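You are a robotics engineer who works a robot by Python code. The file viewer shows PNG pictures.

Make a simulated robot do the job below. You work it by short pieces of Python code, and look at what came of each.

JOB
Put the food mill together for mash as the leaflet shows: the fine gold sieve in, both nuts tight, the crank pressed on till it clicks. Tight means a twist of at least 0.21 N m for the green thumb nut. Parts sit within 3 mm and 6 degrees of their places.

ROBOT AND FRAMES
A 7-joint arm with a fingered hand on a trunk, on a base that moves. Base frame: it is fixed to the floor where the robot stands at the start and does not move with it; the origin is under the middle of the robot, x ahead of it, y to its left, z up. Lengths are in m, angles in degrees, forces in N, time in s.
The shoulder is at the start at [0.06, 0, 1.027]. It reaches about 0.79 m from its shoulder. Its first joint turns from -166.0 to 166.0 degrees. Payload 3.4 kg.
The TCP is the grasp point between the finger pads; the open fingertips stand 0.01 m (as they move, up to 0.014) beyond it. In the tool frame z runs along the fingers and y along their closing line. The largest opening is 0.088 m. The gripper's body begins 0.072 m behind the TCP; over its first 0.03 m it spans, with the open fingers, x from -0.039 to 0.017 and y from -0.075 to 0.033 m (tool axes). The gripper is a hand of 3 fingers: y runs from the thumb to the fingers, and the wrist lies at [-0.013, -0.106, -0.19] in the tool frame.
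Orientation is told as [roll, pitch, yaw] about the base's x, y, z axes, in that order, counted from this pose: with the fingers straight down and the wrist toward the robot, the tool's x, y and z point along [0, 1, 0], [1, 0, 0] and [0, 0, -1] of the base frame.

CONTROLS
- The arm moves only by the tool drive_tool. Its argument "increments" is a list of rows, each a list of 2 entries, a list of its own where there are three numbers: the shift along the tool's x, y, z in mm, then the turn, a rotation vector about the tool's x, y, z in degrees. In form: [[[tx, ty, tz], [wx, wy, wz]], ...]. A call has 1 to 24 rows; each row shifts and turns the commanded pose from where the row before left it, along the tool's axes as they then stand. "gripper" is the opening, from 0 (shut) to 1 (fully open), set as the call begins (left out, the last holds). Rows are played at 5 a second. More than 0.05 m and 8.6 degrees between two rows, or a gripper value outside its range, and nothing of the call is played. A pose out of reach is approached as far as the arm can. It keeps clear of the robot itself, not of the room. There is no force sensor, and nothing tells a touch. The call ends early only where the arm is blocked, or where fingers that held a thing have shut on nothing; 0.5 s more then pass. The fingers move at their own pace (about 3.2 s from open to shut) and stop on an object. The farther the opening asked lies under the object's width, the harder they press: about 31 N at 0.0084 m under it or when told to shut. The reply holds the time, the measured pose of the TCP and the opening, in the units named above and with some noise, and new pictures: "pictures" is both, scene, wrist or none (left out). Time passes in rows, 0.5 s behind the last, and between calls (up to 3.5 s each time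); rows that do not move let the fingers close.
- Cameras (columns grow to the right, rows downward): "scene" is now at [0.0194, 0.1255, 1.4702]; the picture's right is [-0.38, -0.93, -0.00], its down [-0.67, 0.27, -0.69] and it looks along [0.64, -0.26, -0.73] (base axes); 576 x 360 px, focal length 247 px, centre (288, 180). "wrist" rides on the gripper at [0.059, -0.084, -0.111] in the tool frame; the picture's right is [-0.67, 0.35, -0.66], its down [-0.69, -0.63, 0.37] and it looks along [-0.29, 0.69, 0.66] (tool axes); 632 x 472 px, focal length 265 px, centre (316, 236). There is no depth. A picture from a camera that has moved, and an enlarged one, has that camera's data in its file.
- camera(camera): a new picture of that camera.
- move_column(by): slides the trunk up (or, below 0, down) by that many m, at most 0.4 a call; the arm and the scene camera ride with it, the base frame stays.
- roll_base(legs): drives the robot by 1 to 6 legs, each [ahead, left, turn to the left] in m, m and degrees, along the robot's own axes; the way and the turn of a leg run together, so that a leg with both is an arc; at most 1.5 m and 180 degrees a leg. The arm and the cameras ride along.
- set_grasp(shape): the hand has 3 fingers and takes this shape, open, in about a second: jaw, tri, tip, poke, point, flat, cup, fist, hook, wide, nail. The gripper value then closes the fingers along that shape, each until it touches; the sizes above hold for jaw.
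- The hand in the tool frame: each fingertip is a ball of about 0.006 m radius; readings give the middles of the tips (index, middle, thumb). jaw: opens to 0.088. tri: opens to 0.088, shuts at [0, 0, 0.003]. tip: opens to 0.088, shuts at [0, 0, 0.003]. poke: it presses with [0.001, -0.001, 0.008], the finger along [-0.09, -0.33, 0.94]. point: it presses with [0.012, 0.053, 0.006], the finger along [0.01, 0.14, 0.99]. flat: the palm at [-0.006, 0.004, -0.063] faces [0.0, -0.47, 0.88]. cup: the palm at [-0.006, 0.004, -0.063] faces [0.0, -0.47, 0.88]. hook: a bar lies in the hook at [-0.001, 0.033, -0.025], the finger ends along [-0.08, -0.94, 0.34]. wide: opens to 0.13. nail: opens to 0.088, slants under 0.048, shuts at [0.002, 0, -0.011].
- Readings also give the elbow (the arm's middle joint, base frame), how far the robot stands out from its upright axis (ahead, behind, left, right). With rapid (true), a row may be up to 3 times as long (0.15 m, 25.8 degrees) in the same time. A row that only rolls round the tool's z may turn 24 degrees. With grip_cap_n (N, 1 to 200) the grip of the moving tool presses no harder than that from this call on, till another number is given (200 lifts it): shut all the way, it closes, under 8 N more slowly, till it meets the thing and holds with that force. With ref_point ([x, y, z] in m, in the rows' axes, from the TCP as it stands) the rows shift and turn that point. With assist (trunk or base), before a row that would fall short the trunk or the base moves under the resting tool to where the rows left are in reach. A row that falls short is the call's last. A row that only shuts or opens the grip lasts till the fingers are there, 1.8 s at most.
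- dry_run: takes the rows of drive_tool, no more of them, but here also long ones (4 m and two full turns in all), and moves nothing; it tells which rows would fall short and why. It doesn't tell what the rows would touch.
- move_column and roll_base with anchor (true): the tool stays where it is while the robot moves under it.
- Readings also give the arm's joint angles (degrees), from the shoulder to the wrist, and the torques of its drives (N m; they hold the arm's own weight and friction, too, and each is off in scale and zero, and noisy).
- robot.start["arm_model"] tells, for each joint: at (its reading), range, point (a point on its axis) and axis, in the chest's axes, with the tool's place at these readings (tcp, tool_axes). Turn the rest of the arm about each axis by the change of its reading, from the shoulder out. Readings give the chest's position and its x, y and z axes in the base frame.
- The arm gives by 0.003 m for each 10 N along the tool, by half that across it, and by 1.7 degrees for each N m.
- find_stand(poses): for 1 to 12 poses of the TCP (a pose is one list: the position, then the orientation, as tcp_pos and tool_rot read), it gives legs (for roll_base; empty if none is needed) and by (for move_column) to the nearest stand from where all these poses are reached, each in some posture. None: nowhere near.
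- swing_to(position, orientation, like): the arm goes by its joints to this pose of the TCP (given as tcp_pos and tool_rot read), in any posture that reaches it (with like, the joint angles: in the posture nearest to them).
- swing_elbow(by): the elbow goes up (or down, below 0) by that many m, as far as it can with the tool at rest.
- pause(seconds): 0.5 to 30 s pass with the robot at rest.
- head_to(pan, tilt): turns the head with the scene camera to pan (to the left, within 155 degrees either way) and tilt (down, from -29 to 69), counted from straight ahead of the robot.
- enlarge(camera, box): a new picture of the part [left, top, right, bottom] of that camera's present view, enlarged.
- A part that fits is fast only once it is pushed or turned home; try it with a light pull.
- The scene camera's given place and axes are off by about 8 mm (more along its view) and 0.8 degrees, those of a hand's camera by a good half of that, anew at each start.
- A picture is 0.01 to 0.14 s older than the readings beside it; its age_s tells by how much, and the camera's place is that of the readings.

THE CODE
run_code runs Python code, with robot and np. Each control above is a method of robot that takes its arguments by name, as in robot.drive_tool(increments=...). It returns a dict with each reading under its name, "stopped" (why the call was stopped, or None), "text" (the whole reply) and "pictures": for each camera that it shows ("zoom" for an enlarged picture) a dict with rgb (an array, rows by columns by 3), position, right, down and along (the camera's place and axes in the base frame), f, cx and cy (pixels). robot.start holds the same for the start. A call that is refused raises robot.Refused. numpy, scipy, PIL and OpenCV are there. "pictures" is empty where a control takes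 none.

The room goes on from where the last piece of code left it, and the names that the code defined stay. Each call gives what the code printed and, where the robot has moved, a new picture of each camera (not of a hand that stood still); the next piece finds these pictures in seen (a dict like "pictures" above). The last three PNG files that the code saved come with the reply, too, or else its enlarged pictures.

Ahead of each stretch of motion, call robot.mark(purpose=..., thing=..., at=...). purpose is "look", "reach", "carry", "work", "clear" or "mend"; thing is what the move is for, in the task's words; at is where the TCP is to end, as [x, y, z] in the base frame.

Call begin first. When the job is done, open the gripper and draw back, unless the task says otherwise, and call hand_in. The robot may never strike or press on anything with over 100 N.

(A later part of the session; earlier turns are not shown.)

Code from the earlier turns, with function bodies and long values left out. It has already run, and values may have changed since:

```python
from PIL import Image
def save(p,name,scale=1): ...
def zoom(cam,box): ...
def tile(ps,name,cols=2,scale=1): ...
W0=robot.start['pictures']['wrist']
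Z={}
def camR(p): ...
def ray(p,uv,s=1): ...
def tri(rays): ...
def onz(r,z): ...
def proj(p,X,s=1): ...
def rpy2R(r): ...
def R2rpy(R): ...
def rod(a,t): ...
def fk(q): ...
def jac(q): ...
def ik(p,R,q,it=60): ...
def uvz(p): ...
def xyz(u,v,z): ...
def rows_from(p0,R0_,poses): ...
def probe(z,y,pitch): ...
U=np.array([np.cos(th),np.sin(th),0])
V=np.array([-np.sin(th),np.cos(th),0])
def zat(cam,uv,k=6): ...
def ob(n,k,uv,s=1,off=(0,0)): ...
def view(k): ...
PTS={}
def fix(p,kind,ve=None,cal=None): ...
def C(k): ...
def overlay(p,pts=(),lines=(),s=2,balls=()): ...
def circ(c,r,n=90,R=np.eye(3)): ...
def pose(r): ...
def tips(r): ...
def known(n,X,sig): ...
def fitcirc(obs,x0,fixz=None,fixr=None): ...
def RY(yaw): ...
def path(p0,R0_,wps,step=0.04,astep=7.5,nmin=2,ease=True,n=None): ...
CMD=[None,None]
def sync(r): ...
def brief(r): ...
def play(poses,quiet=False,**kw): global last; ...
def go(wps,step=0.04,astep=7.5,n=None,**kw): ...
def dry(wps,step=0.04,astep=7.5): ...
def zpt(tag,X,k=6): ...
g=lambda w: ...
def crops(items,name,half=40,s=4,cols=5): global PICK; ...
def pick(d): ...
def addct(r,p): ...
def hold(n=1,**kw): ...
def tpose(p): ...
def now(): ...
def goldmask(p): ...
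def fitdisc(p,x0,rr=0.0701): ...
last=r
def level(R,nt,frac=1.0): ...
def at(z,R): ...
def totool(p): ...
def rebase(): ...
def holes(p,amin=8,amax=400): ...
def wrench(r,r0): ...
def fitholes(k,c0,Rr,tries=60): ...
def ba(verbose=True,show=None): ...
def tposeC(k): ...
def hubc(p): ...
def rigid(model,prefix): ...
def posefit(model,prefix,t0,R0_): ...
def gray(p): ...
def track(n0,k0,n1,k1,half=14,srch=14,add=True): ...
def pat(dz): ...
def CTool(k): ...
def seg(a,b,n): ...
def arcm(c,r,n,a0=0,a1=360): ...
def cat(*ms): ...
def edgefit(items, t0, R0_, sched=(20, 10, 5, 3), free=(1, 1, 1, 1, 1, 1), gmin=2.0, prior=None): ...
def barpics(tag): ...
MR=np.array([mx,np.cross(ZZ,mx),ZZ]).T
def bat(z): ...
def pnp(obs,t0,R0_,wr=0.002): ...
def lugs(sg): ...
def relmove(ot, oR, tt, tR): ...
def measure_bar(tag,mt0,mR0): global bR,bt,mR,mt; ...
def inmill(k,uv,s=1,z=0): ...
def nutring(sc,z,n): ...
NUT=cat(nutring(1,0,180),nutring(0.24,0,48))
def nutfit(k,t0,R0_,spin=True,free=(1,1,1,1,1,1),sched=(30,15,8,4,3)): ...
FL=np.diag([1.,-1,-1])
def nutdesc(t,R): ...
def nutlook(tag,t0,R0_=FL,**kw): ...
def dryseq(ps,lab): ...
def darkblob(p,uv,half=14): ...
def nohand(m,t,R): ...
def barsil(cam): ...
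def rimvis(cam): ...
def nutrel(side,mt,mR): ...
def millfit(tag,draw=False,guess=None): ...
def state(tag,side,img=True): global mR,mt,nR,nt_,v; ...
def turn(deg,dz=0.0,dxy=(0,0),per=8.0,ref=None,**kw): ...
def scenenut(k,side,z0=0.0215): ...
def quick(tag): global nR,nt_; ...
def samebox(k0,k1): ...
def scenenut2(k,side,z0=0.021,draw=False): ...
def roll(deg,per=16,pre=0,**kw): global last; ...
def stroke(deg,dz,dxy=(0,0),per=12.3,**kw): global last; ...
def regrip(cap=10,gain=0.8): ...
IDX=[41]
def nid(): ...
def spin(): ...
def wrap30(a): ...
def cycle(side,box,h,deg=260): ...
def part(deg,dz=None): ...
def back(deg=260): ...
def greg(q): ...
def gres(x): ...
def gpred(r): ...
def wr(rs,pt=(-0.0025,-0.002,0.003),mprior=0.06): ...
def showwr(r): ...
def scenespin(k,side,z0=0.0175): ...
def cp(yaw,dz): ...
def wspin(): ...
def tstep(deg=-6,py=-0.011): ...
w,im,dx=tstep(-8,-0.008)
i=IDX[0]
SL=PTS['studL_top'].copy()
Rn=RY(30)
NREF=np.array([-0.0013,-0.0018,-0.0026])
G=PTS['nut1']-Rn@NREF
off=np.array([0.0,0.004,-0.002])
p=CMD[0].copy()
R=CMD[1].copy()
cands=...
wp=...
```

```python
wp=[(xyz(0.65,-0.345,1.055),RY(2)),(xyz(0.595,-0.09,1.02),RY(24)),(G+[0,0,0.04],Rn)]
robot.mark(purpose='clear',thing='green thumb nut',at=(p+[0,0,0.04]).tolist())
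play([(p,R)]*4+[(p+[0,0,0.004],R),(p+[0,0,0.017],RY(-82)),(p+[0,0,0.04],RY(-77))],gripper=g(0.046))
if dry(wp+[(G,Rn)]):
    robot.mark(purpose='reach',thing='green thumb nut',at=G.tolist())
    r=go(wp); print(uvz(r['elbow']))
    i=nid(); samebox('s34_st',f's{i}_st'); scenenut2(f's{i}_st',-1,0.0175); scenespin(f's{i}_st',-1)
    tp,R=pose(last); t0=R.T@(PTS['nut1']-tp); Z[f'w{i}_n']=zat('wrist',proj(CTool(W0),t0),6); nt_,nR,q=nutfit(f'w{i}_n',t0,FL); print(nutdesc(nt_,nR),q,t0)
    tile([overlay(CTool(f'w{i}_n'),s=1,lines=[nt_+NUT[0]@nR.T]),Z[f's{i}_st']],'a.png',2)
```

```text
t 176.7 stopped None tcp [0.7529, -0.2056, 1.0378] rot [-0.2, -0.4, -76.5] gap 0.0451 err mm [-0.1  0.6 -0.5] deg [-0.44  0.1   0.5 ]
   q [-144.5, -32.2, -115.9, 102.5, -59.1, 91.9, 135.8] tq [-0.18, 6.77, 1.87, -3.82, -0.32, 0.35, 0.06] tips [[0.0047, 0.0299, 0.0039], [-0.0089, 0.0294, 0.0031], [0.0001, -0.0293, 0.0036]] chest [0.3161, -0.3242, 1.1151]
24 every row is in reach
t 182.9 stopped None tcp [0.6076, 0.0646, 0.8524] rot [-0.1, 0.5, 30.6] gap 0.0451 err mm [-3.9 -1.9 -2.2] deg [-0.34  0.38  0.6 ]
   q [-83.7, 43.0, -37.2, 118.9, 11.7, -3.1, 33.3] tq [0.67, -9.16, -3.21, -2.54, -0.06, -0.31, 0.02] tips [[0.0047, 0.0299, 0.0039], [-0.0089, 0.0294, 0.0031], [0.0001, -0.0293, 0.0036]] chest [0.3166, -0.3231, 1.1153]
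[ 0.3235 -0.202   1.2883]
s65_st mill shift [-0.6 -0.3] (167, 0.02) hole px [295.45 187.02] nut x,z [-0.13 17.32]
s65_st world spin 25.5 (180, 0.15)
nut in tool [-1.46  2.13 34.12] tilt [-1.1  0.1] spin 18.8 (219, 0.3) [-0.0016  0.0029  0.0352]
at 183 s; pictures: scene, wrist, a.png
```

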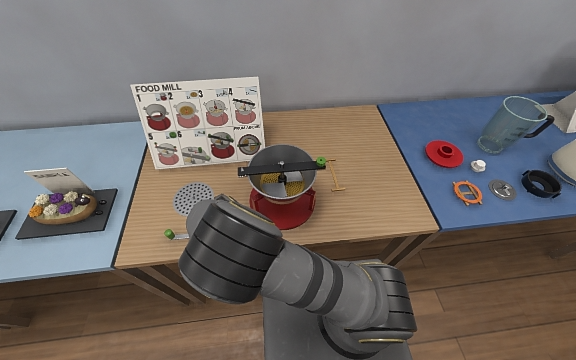

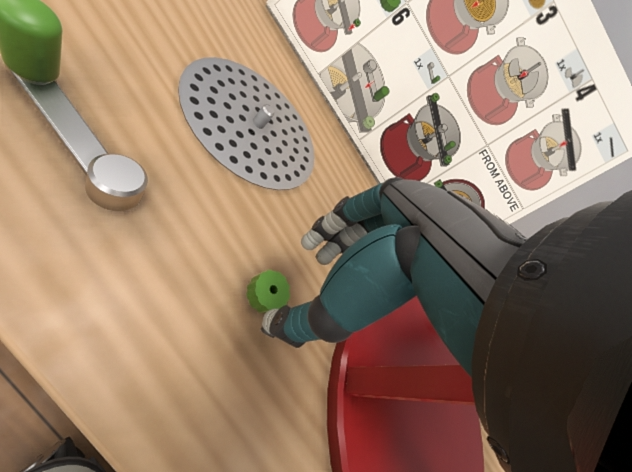

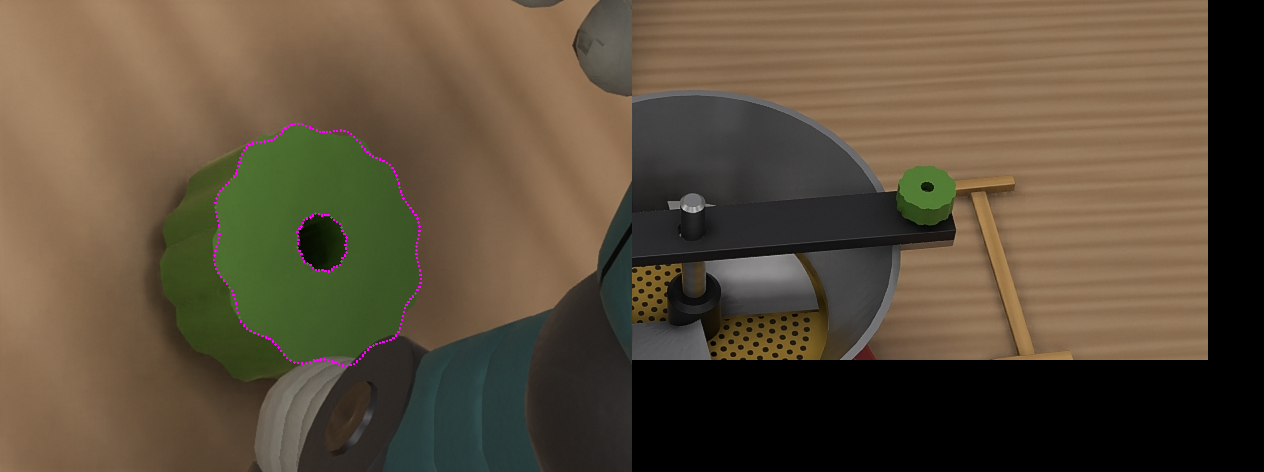

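```python
Z['w65_hub']=zat('wrist',(112,178),5); Z['w65_cr']=zoom('wrist',[0,0,300,225]); Z['w65_pin']=zat('wrist',(265,115),6)
ob('nut1','w65_n',proj(CTool('w65_n'),nt_))
tp,R=pose(last); CMD[0],CMD[1]=tp.copy(),R.copy()
G=tp+R@(0.6*nt_+0.4*t0)-Rn@NREF
play([(G+[0,0,dz],Rn) for dz in(0.027,0.014,0.005,0)])
nt_=NREF.copy(); im1=quick(nid())
if np.linalg.norm(nt_-NREF)<0.004:
    p=CMD[0]+CMD[1]@(nt_-NREF)*0.7
    play([(p,Rn)]*5,gripper=0,grip_cap_n=10)
    robot.mark(purpose='carry',thing='green thumb nut',at=(SL+[0,0,0.008]).tolist())
    play([(p+[0,0,dz],Rn) for dz in(0.003,0.011,0.025)])
    im3=quick(nid()); tile([im1,im3],'a.png',2)
save(Z['w65_cr'],'b.png',2); tile([Z['w65_hub'],Z['w65_pin']],'c.png',2,1.3)
```

```text
t 184.2 stopped None tcp [0.6118, 0.0686, 0.8166] rot [0.2, -0.1, 30.1] gap 0.0451 err mm [0.7 2.3 1.4] deg [0.22 0.01 0.1 ]
   q [-80.8, 49.8, -33.7, 116.0, 13.3, -7.4, 34.9] tq [0.51, -9.15, -3.11, -1.87, -0.03, -0.48, 0.06] tips [[0.0047, 0.0299, 0.0039], [-0.0089, 0.0294, 0.0031], [0.0001, -0.0293, 0.0036]] chest [0.3166, -0.3231, 1.1153]
nut in tool [-1.88 -3.83  0.07] tilt [-0.  -0.1] spin 19.5 (191, 0.27)
t 185.7 stopped None tcp [0.611, 0.0651, 0.8167] rot [0.2, -0.2, 30.1] gap 0.0218 err mm [ 0.9 -0.2  3.3] deg [ 0.27 -0.07  0.1 ]
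   q [-80.9, 49.9, -33.6, 116.4, 13.4, -7.7, 35.0] tq [0.16, -9.18, -3.31, -2.04, 0.03, -0.4, 0.07] tips [[0.0049, 0.014, 0.0031], [-0.0092, 0.0148, 0.0035], [0.0007, -0.0189, 0.002]] chest [0.3166, -0.3231, 1.1153]
t 186.8 stopped None tcp [0.6103, 0.0659, 0.8416] rot [0.2, -0.1, 30.1] gap 0.0203 err mm [0.2 0.6 3.2] deg [0.22 0.01 0.1 ]
   q [-82.9, 45.2, -36.3, 118.2, 12.8, -4.8, 33.7] tq [-0.26, -9.51, -3.49, -2.07, 0.02, -0.41, 0.06] tips [[0.0065, 0.0133, 0.0036], [-0.01, 0.0153, 0.0029], [0.0007, -0.0189, 0.002]] chest [0.3166, -0.3231, 1.1153]
nut in tool [-1.96 -2.08 -2.74] tilt [-0.1  1.1] spin 21.4 (158, 0.25)
at 187 s; pictures: scene, wrist, a.png, b.png, c.png
```

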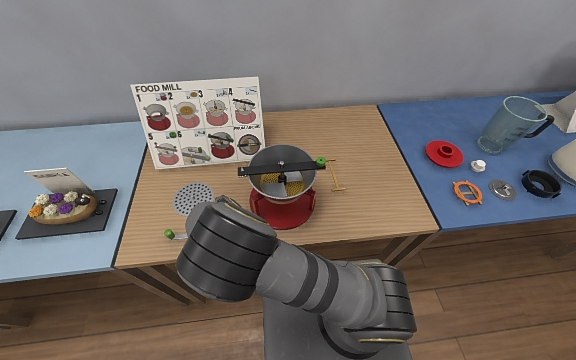

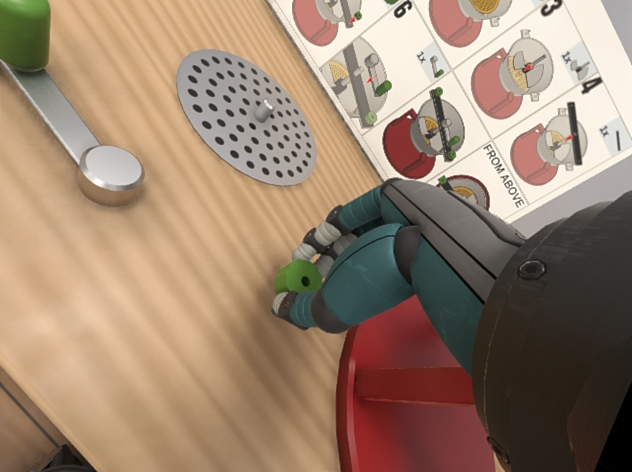

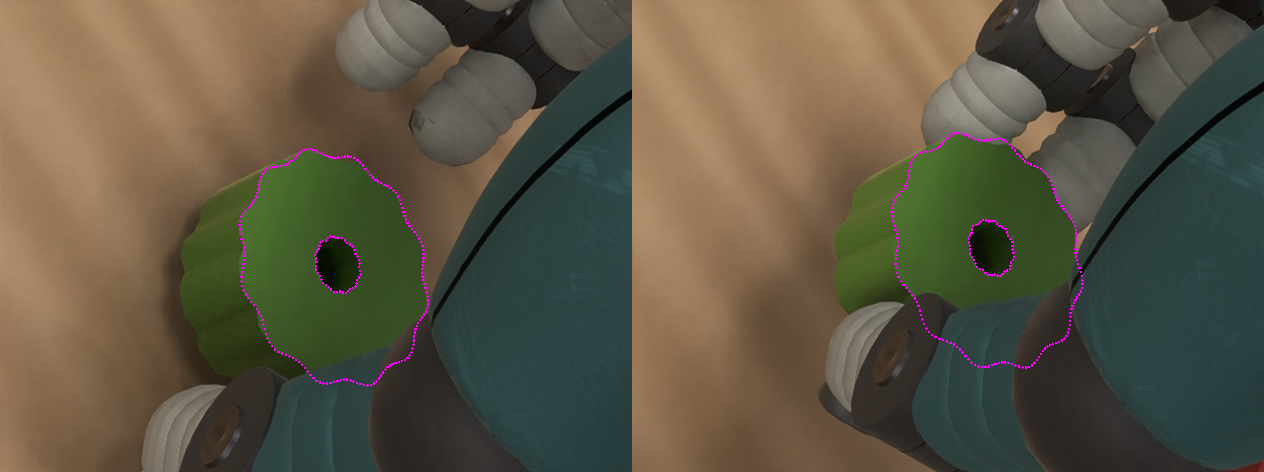

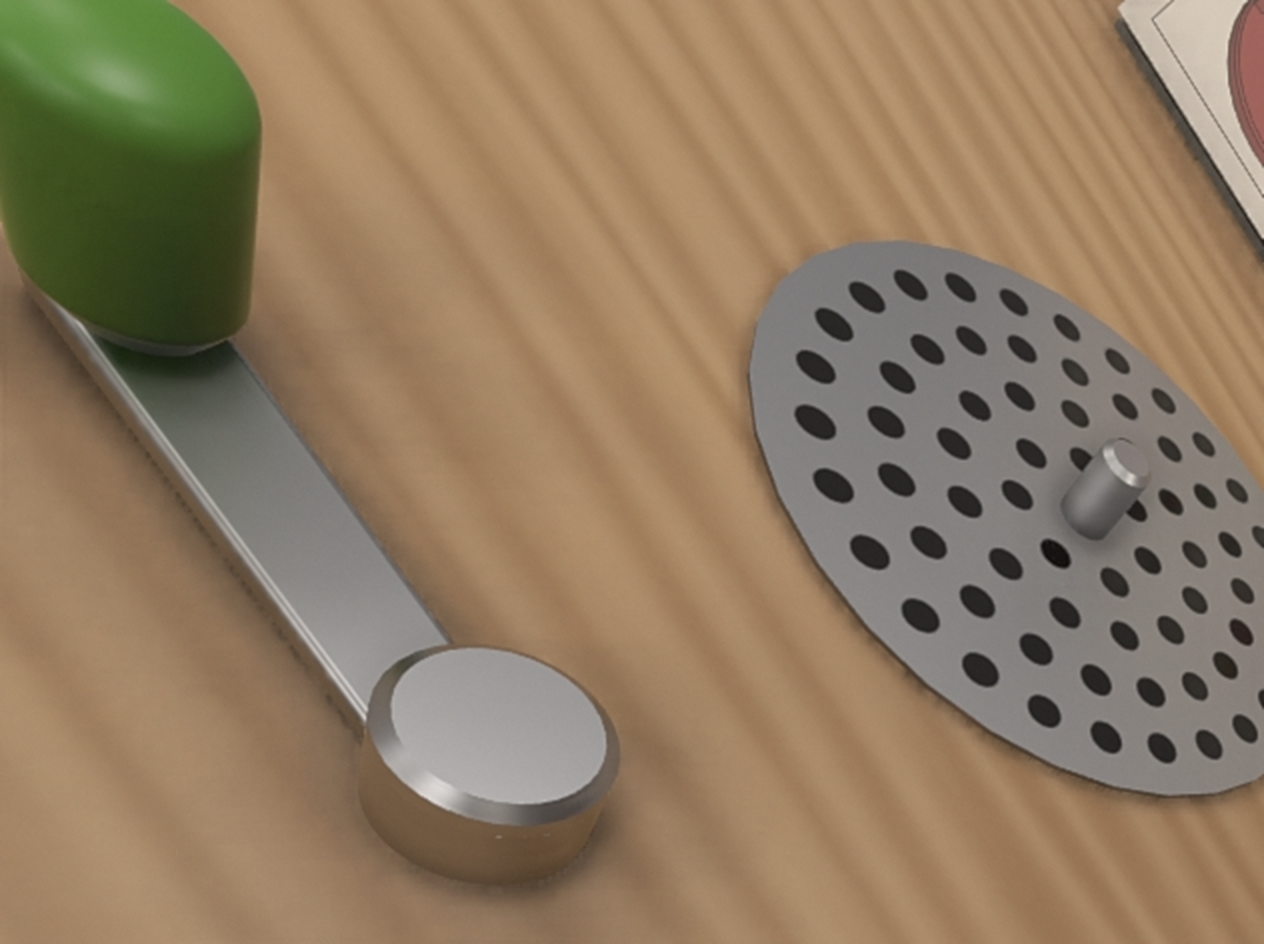

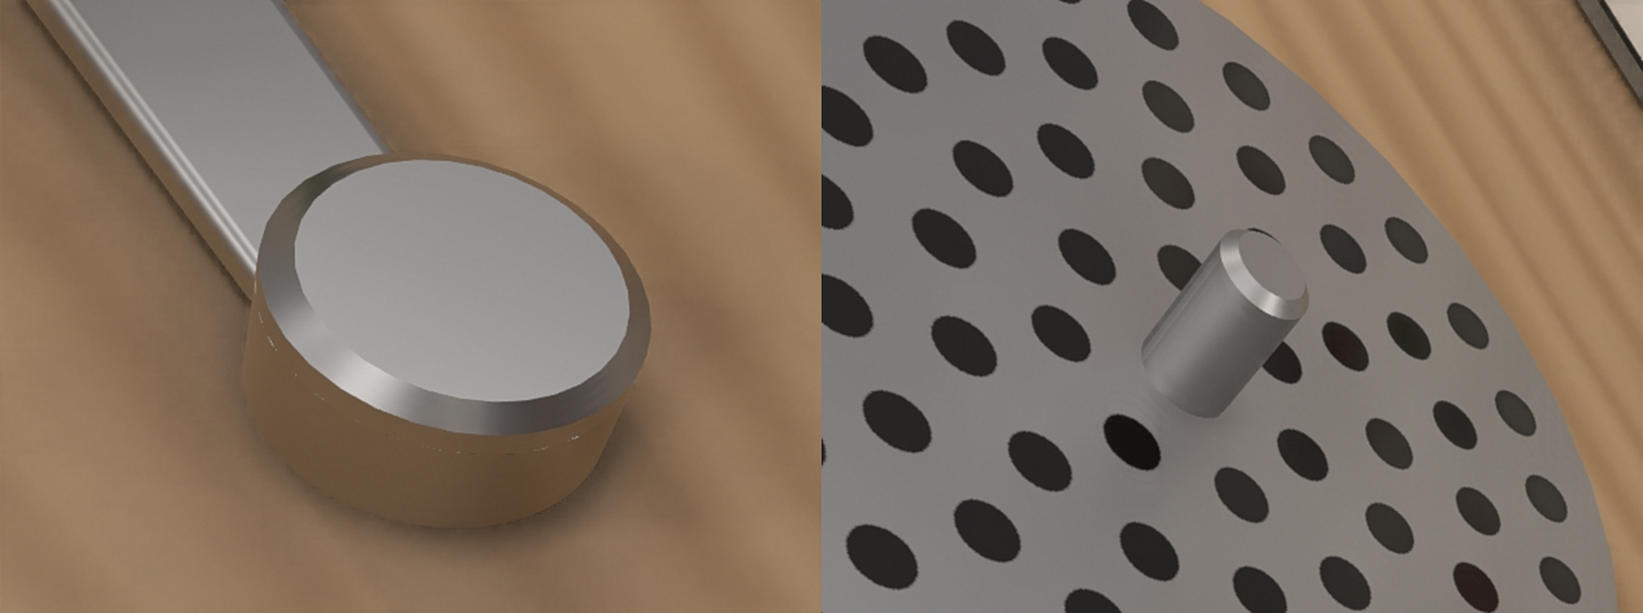

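```python
tp,R=pose(last); CMD[0],CMD[1]=tp.copy(),R.copy()
Y0=170; R1=RY(Y0)
wp=[(tp+[0,0,0.11]+0.008*V,RY(36)),(tp+[0,0,0.195]+0.004*V+0.008*U,RY(60)),(SL+[0,0,0.052]+0.015*V-0.015*U,RY(Y0-25)),(SL+[0,0,0.032]-R1@nt_,R1)]
if dry(wp,step=0.035,astep=7.5):
    r=go(wp,step=0.035,astep=7.5,n=24); print(uvz(r['elbow']))
    i=nid(); im=quick(i); mt,mR,q=millfit(f'w{i}','c.png'); print(q); v=nutrel(1,mt,mR)
    St=mt+mR@np.array([0.114,0,0.0201]); Z[f'w{i}_st']=zat('wrist',proj(CTool(W0),St),6); zpt(f's{i}_st',SL+[0,0,0.008]); print(i)
    Image.fromarray(overlay(CTool(f'w{i}_st'),s=2,pts=[St],lines=[St+arcm([0,0,0],0.002,24)[0]@mR.T])).save('a.png'); print(proj(CTool(f'w{i}_st'),St,2))
    save(Z[f's{i}_st'],'b.png',2)
```

```text
23 every row is in reach
t 192.1 stopped None tcp [0.6901, 0.0129, 1.0243] rot [0.0, 0.4, 169.9] gap 0.0203 err mm [ 2.1  0.3 -0.4] deg [-0.07 -0.39 -0.1 ]
   q [-25.3, 48.2, -6.3, 57.3, 30.4, 101.3, -135.9] tq [0.63, -11.99, -0.46, -4.46, 0.29, 0.41, 0.01] tips [[0.005, 0.014, 0.0036], [-0.0094, 0.0146, 0.0035], [0.0002, -0.0187, 0.0023]] chest [0.3168, -0.3244, 1.115]
[ 0.4783 -0.3063  1.2671]
nut in tool [-2.  -2.3 -2.7] tilt [0.1 1.6] spin 22.1 (154, 0.27)
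((627, 0.25), array([-0.2, -1.5,  0.3]))
   nut over bar hole (mill frame) mm [ 0.71 -1.   43.81] tilt [-1.2 -1.1] spin 25.7
68
[634.1834 472.2991]
at 192 s; pictures: scene, wrist, c.png, a.png, b.png
```

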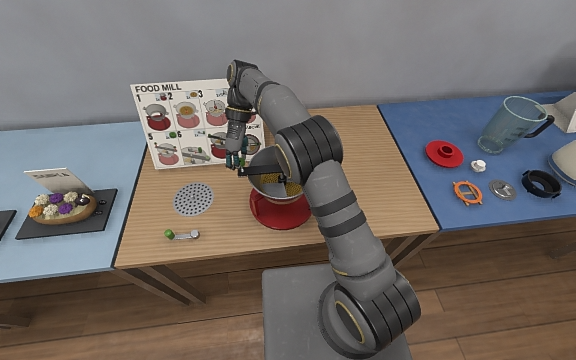

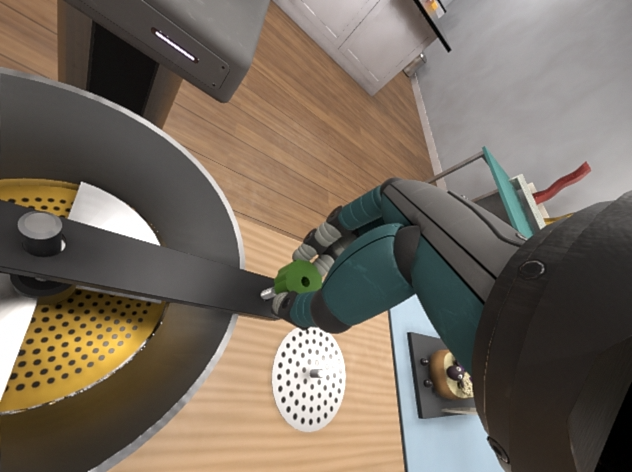

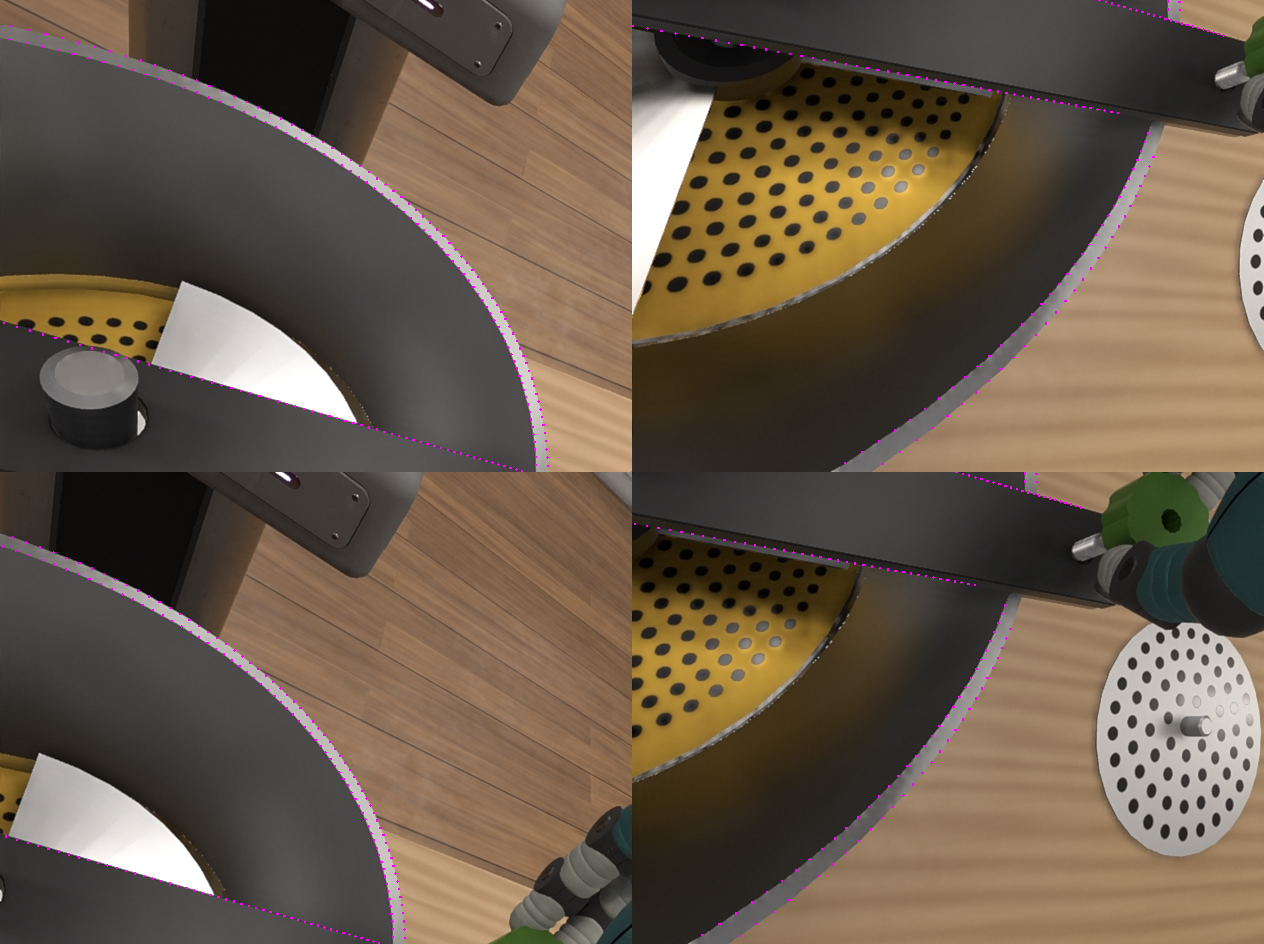

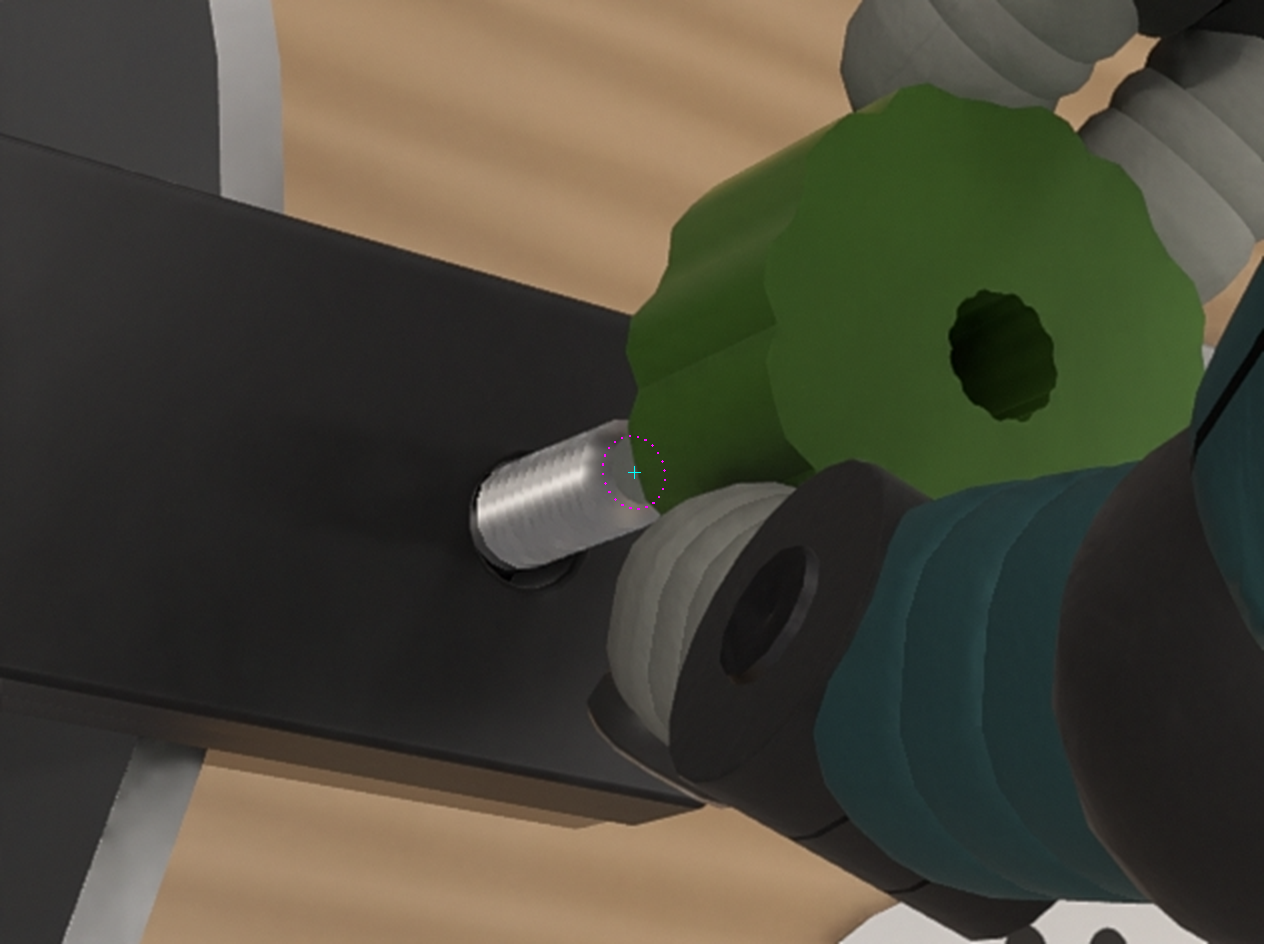

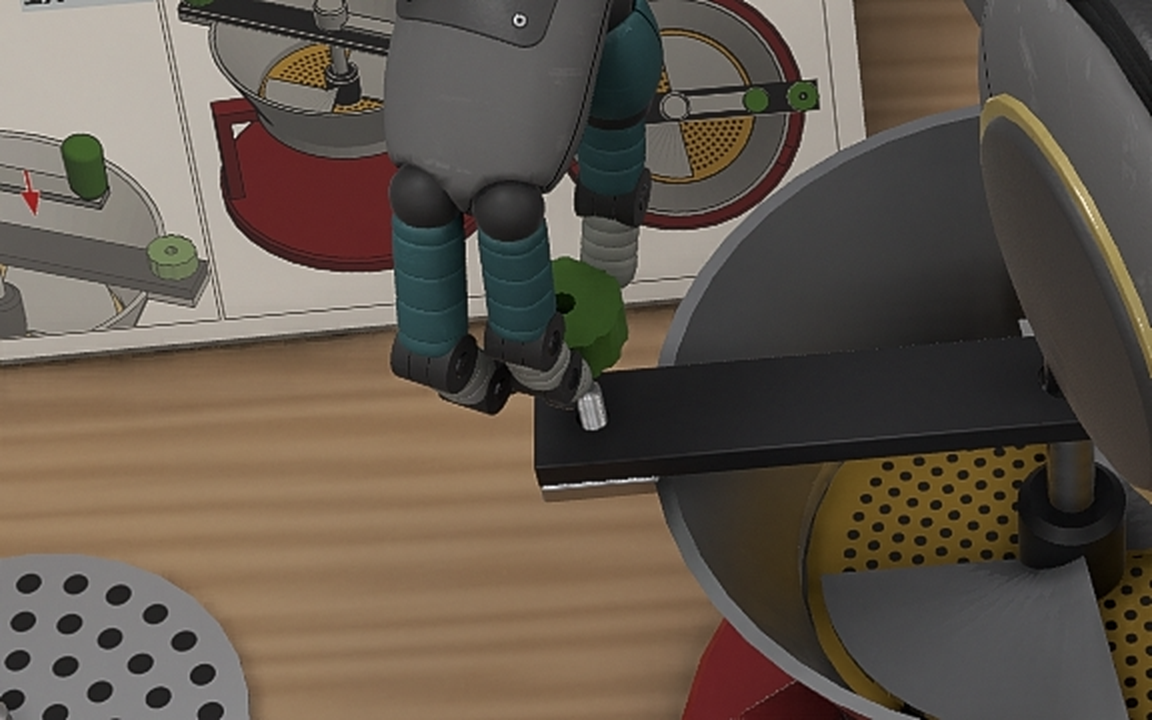

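```python
SB_=np.array([0.114,0.0003,0.0201])
def bottomoff(): return mR.T@(nt_-0.0172*nR[:,2]-mt)-SB_
b=bottomoff(); print(b*1000)
p=CMD[0]-MR@b; R=CMD[1]
play([(p+[0,0,dz],R) for dz in(0.012,0.008,0.004,0.002)])
i=nid(); im=quick(i); mt,mR,q=millfit(f'w{i}'); print(q); v=nutrel(1,mt,mR); b=bottomoff(); print(b*1000)
samebox('s68_st',f's{i}_st'); tile([im,Z[f's{i}_st']],'a.png',2)
```

```text
[ 1.0466 -1.6712 14.5139]
t 193.9 stopped None tcp [0.6867, 0.0107, 1.0117] rot [0.0, 0.3, 169.8] gap 0.0209 err mm [ 0.  -0.5 -0.5] deg [-0.05 -0.3  -0.2 ]
   q [-25.2, 47.8, -6.1, 60.2, 30.1, 99.0, -137.1] tq [-0.11, -12.66, -0.66, -4.02, 0.22, 0.29, 0.05] tips [[0.005, 0.014, 0.0036], [-0.0094, 0.0146, 0.0035], [0.001, -0.0196, 0.0013]] chest [0.3168, -0.3244, 1.115]
nut in tool [-1.96 -2.15 -2.71] tilt [0.4 1.7] spin 21.4 (154, 0.27)
((614, 0.25), array([0.1, 0.4, 0.2]))
   nut over bar hole (mill frame) mm [-1.4   0.67 31.04] tilt [-1.4 -1.2] spin 24.9
[-1.0426 -0.0572  1.7494]
at 194 s; pictures: scene, wrist, a.png
```

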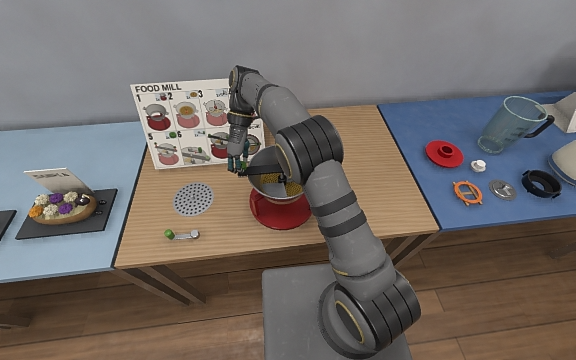

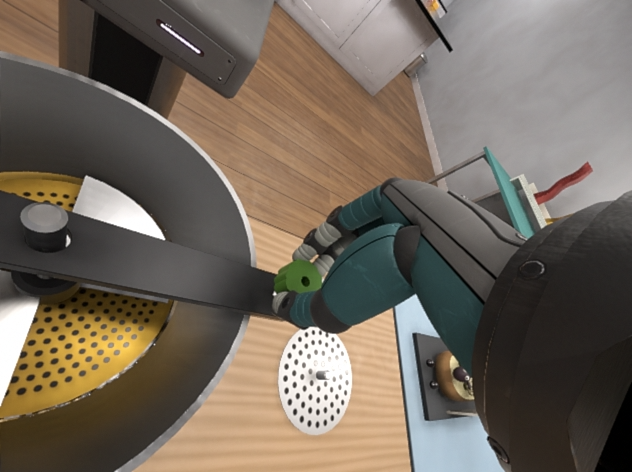

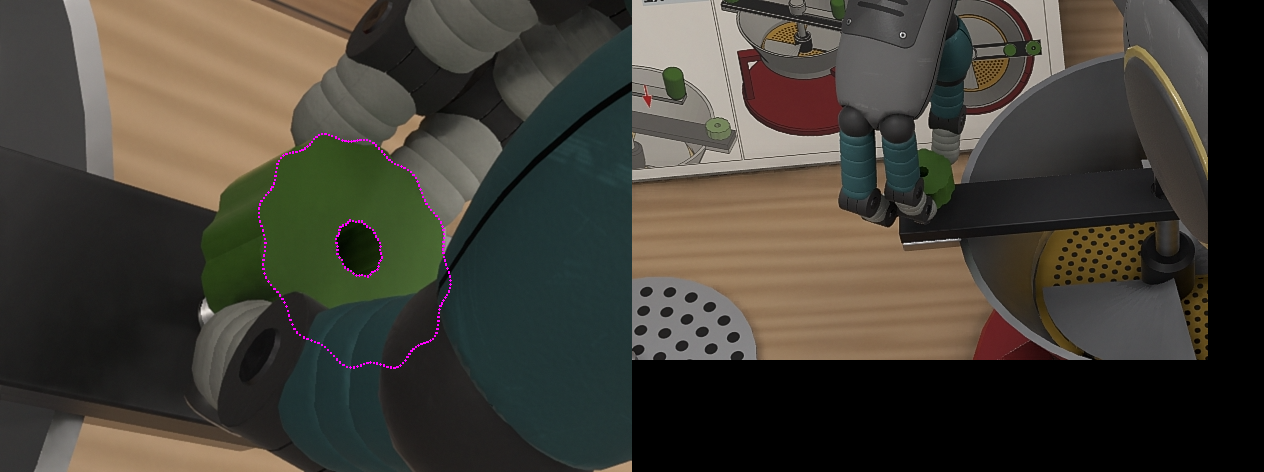

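```python
p=CMD[0]-MR@(b*[0.9,0.9,0]); R=CMD[1]
play([(p-[0,0,dz],R) for dz in(0.0,0.0005,0.0015,0.0028,0.004)])
i=nid(); im=quick(i); mt,mR,q=millfit(f'w{i}'); v=nutrel(1,mt,mR); b=bottomoff(); print(b*1000); showwr(last)
if b[2]<-0.0013 and np.hypot(*b[:2])<0.0012:
    p=CMD[0]-MR@(np.r_[v[:2]-[0,0.0003],0]*0.6); D=v[2]-0.0208
    play([(p-[0,0,D*f],R) for f in(0.15,0.35,0.55,0.75,0.9,1)])
    i=nid(); im=quick(i); mt,mR,q=millfit(f'w{i}'); v=nutrel(1,mt,mR); b=bottomoff(); print(b*1000); showwr(last)
samebox('s68_st',f's{i}_st'); tile([im,Z[f's{i}_st']],'a.png',2)
```

```text
t 195.4 stopped None tcp [0.6855, 0.0123, 1.0089] rot [0.0, 0.3, 169.8] gap 0.0204 err mm [-0.9  0.2  0.7] deg [-0.05 -0.3  -0.2 ]
   q [-25.3, 47.9, -6.0, 60.5, 30.0, 98.6, -137.2] tq [-0.22, -11.33, -0.51, -3.55, 0.29, 0.27, 0.06] tips [[0.0048, 0.0145, 0.0033], [-0.0094, 0.0146, 0.0035], [0.0004, -0.0193, 0.0027]] chest [0.3168, -0.3246, 1.115]
nut in tool [-1.91 -2.08 -3.59] tilt [1.8 2.5] spin 22.2 (158, 0.27)
   nut over bar hole (mill frame) mm [-0.27  1.72 29.69] tilt [-3.1 -1.3] spin 25.7
[0.1109 0.5025 0.4155]
== F [-0.3  0.9  1.8] Mz 0.007 sd 0.045 e [-0.33  0.84  0.22  0.52  0.07 -0.07 -0.01]
at 195 s; pictures: scene, wrist, a.png
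```

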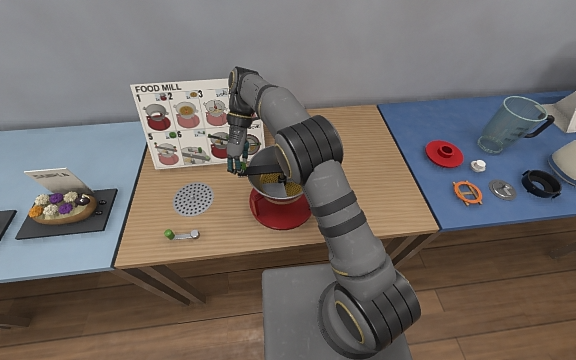

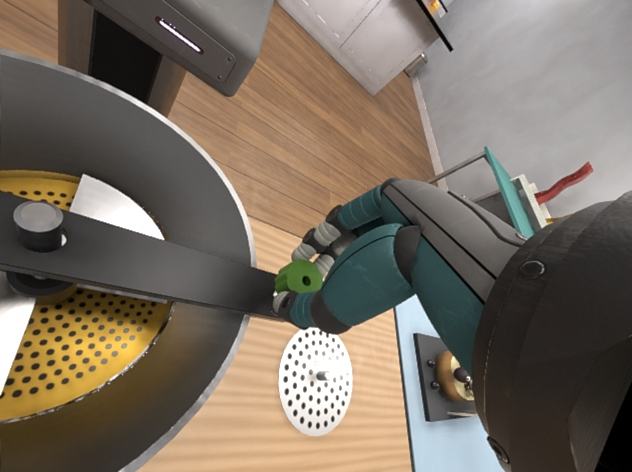

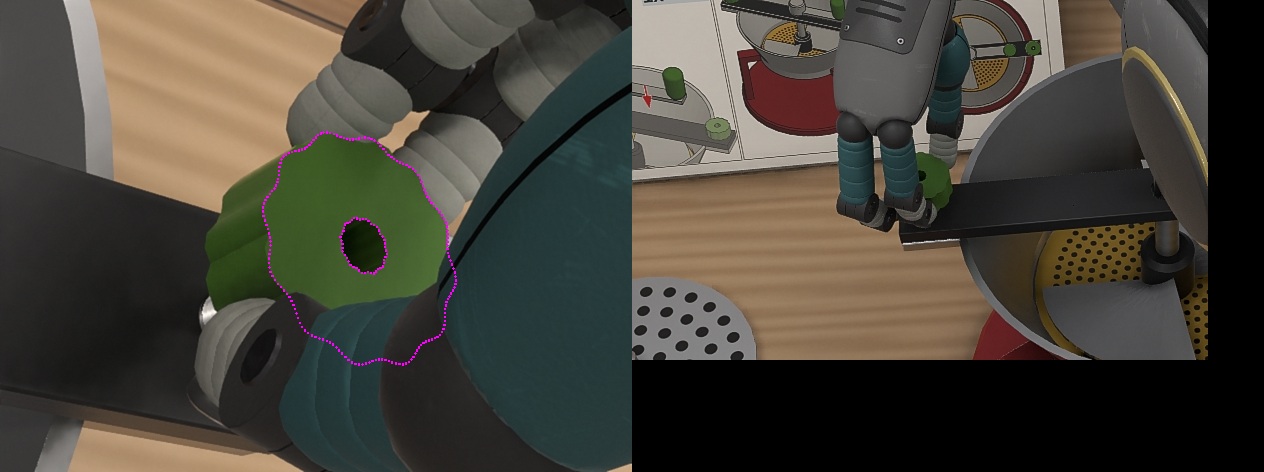

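```python
p=CMD[0]+MR@np.array([0.0,-0.0009,0]); R=CMD[1]
play([(0.5*(p+CMD[0])+[0,0,0.0006],R),(p+[0,0,0.0006],R),(p,R)])
i=nid(); im=quick(i); mt,mR,q=millfit(f'w{i}'); v=nutrel(1,mt,mR); b=bottomoff(); print(b*1000); showwr(last)
samebox('s68_st',f's{i}_st'); tile([im,Z[f's{i}_st']],'a.png',2)
```

```text
t 196.6 stopped None tcp [0.6877, 0.012, 1.0071] rot [0.0, 0.3, 169.8] gap 0.0185 err mm [ 0.5 -0.3 -1.1] deg [-0.05 -0.3  -0.2 ]
   q [-25.2, 48.5, -6.0, 59.9, 30.0, 98.7, -137.2] tq [0.07, -12.47, -0.65, -4.09, 0.31, 0.34, 0.06] tips [[0.0044, 0.0142, 0.0044], [-0.0092, 0.0158, 0.0042], [0.0001, -0.019, 0.004]] chest [0.3168, -0.3244, 1.115]
nut in tool [-2.41 -1.68 -2.4 ] tilt [ 1.2 -0.2] spin 21.1 (159, 0.29)
   nut over bar hole (mill frame) mm [-0.16  0.2  26.75] tilt [-1.4  0.9] spin 24.6
[-0.4131 -0.5215 -2.5385]
== F [-0.2  0.1 -0.4] Mz -0.003 sd 0.045 e [-0.04 -0.27  0.08 -0.    0.09  0.01 -0.01]
at 197 s; pictures: scene, wrist, a.png
```

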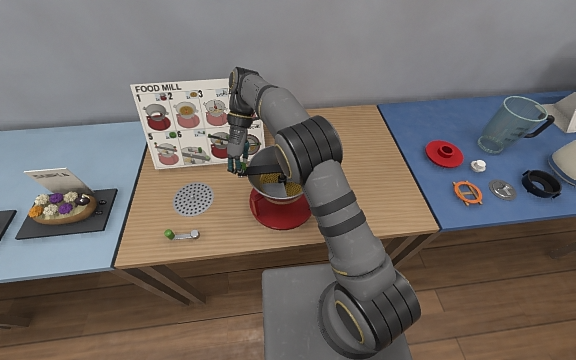

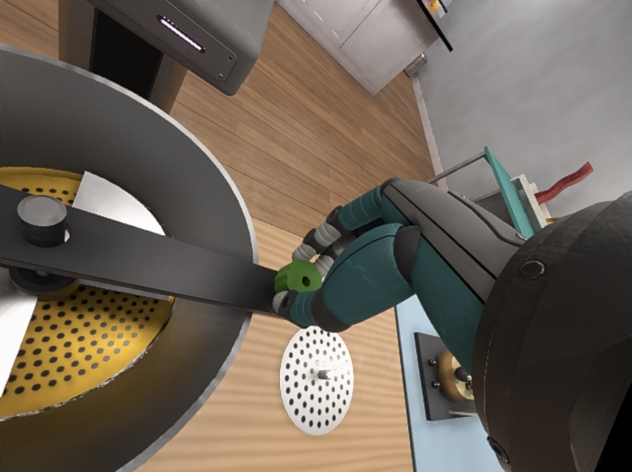

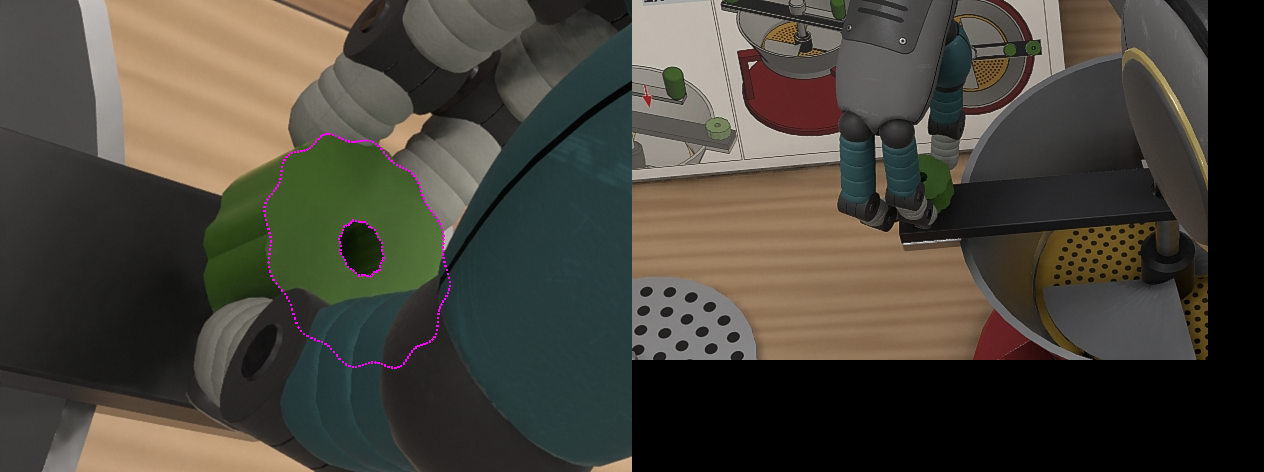

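```python
robot.mark(purpose='work',thing='green thumb nut',at=(SL+[0,0,0.002]).tolist())
turn(-14,dz=-0.0062,dxy=(MR@[0.0001,0.0002,0])[:2],per=2.4)
i=nid(); im=quick(i); mt,mR,q=millfit(f'w{i}'); v=nutrel(1,mt,mR); showwr(last)
dryseq([(CMD[0],RY(y)) for y in list(np.linspace(140,-100,13))+list(np.linspace(-75,175,11))],'stroke')
samebox('s68_st',f's{i}_st'); tile([im,Z[f's{i}_st']],'a.png',2)
```

```text
t 198.4 stopped None tcp [0.6872, 0.0128, 1.0018] rot [-0.3, 0.5, 155.6] gap 0.0182 err mm [ 0.6 -0.1 -0.2] deg [ 0.07 -0.58 -0.4 ]
   q [-24.2, 43.4, -6.8, 69.6, 35.1, 89.4, -129.6] tq [-1.42, -10.43, 0.41, -2.65, 0.68, 0.34, 0.14] tips [[0.0061, 0.0127, 0.0031], [-0.0097, 0.0149, 0.0027], [-0.0007, -0.019, 0.0027]] chest [0.3171, -0.3249, 1.1151]
nut in tool [-3.09 -2.87 -3.19] tilt [-0.5 -0.2] spin 24.4 (158, 0.29)
   nut over bar hole (mill frame) mm [-0.7  -0.57 22.65] tilt [-0.1  0. ] spin 13.8
== F [-0.4  3.5  3.3] Mz 0.097 sd 0.045 e [-1.53  1.32  1.16  1.41  0.39  0.05  0.07]
stroke ok
at 198 s; pictures: scene, wrist, a.png
```

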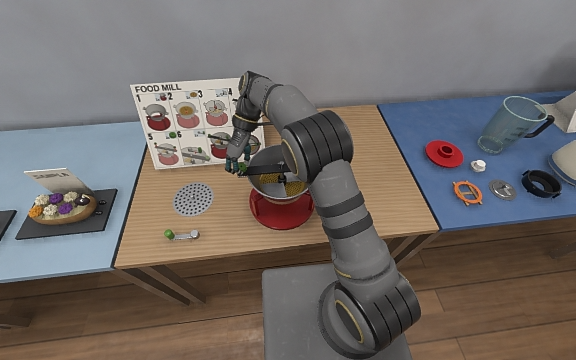

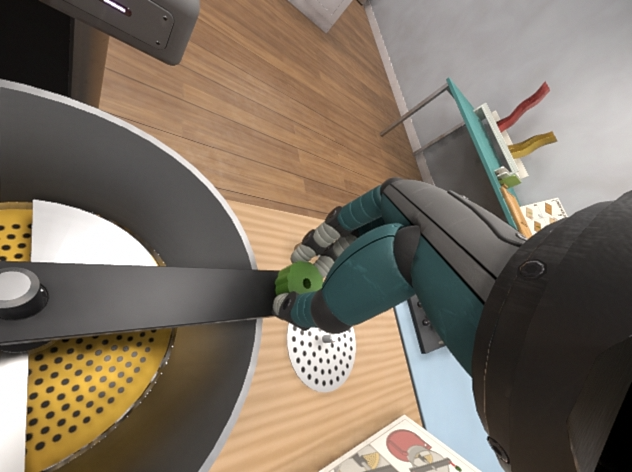

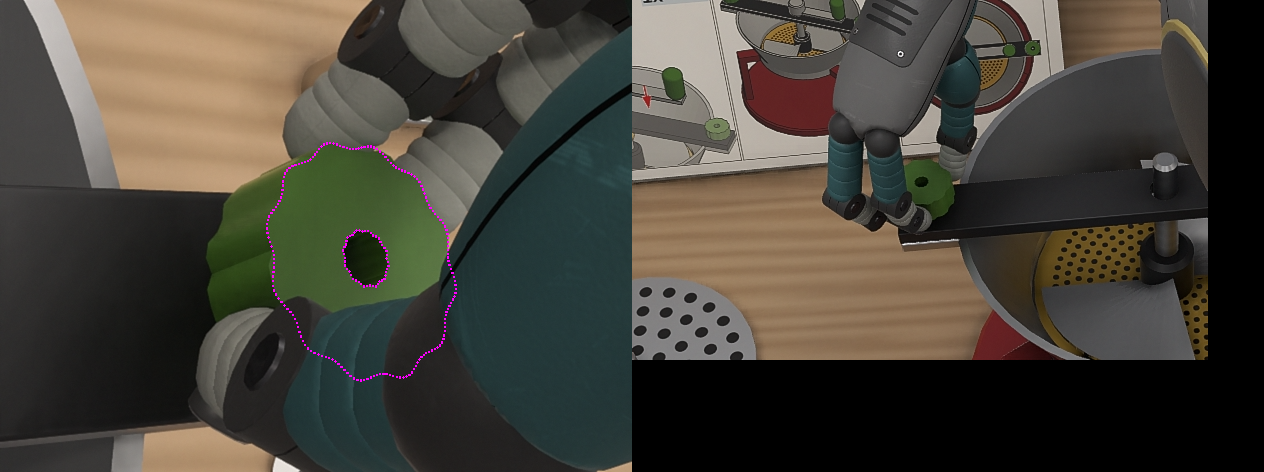

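```python
scenenut2(f's{IDX[0]}_st',1,0.022)
NREF=np.array([-0.0018,-0.0019,-0.0026]); ims=[]
for k in range(2):
    e=CMD[1]@(nt_-NREF); assert np.linalg.norm(e)<0.004
    s0=spin(); r=stroke(-126,-0.0004+0.3*e[2],dxy=0.8*e[:2],per=10); showwr(r); ims.append(quick(nid())); print('slip',wrap30(spin()-s0))
i=IDX[0]; samebox('s68_st',f's{i}_st'); scenenut2(f's{i}_st',1,0.021); tile(ims+[Z[f's{i}_st']],'a.png',3)
```

```text
s72_st mill shift [-0.5 -0. ] (176, 0.12) hole px [289.5 182. ] nut x,z [-0.18 22.22]
t 201.9 stopped None tcp [0.6902, 0.018, 1.0028] rot [0.0, -0.4, 29.7] gap 0.0182 err mm [-0.7  1.1  1.1] deg [ 0.2  -0.35 -0.3 ]
   q [-86.1, 20.6, -58.0, 117.7, 18.7, 15.9, 4.4] tq [1.7, -5.05, -4.22, -3.51, -0.37, -0.65, 0.0] tips [[0.0048, 0.0137, 0.0046], [-0.0095, 0.0138, 0.0039], [0.0005, -0.0191, 0.0019]] chest [0.3165, -0.3238, 1.1161]
== F [-3.6  2.1  1.9] Mz 0.049 sd 0.055 e [ 1.59  0.93 -1.71  0.76 -0.37 -0.14 -0.07]
nut in tool [-2.35 -2.25 -2.88] tilt [ 0.2 -0.1] spin 21.2 (162, 0.27)
slip -3.2512510685322127
t 205.5 stopped None tcp [0.6932, 0.0121, 1.0007] rot [0.7, -0.2, -96.3] gap 0.0194 err mm [ 1.5  0.3 -0.7] deg [-0.27 -0.67 -0.3 ]
   q [-68.8, 72.9, -77.1, 56.2, 37.1, 109.4, 120.9] tq [-1.34, -11.82, -3.99, -0.8, -0.05, 1.37, -0.06] tips [[0.0043, 0.0131, 0.0026], [-0.0089, 0.0148, 0.0034], [-0.0008, -0.0184, 0.002]] chest [0.3178, -0.324, 1.1153]
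== F [-5.9  1.8  0.5] Mz 0.078 sd 0.047 e [-1.45  0.19  1.24  0.65  0.5   1.3  -0.14]
nut in tool [-3.06 -2.4  -2.75] tilt [-0.1  0.8] spin 24.2 (163, 0.28)
slip 3.0479527951086425
s74_st mill shift [-0.5  0.1] (180, 0.03) hole px [291.17 181.99] nut x,z [-0.23 21.53]
at 205 s; pictures: scene, wrist, a.png
```

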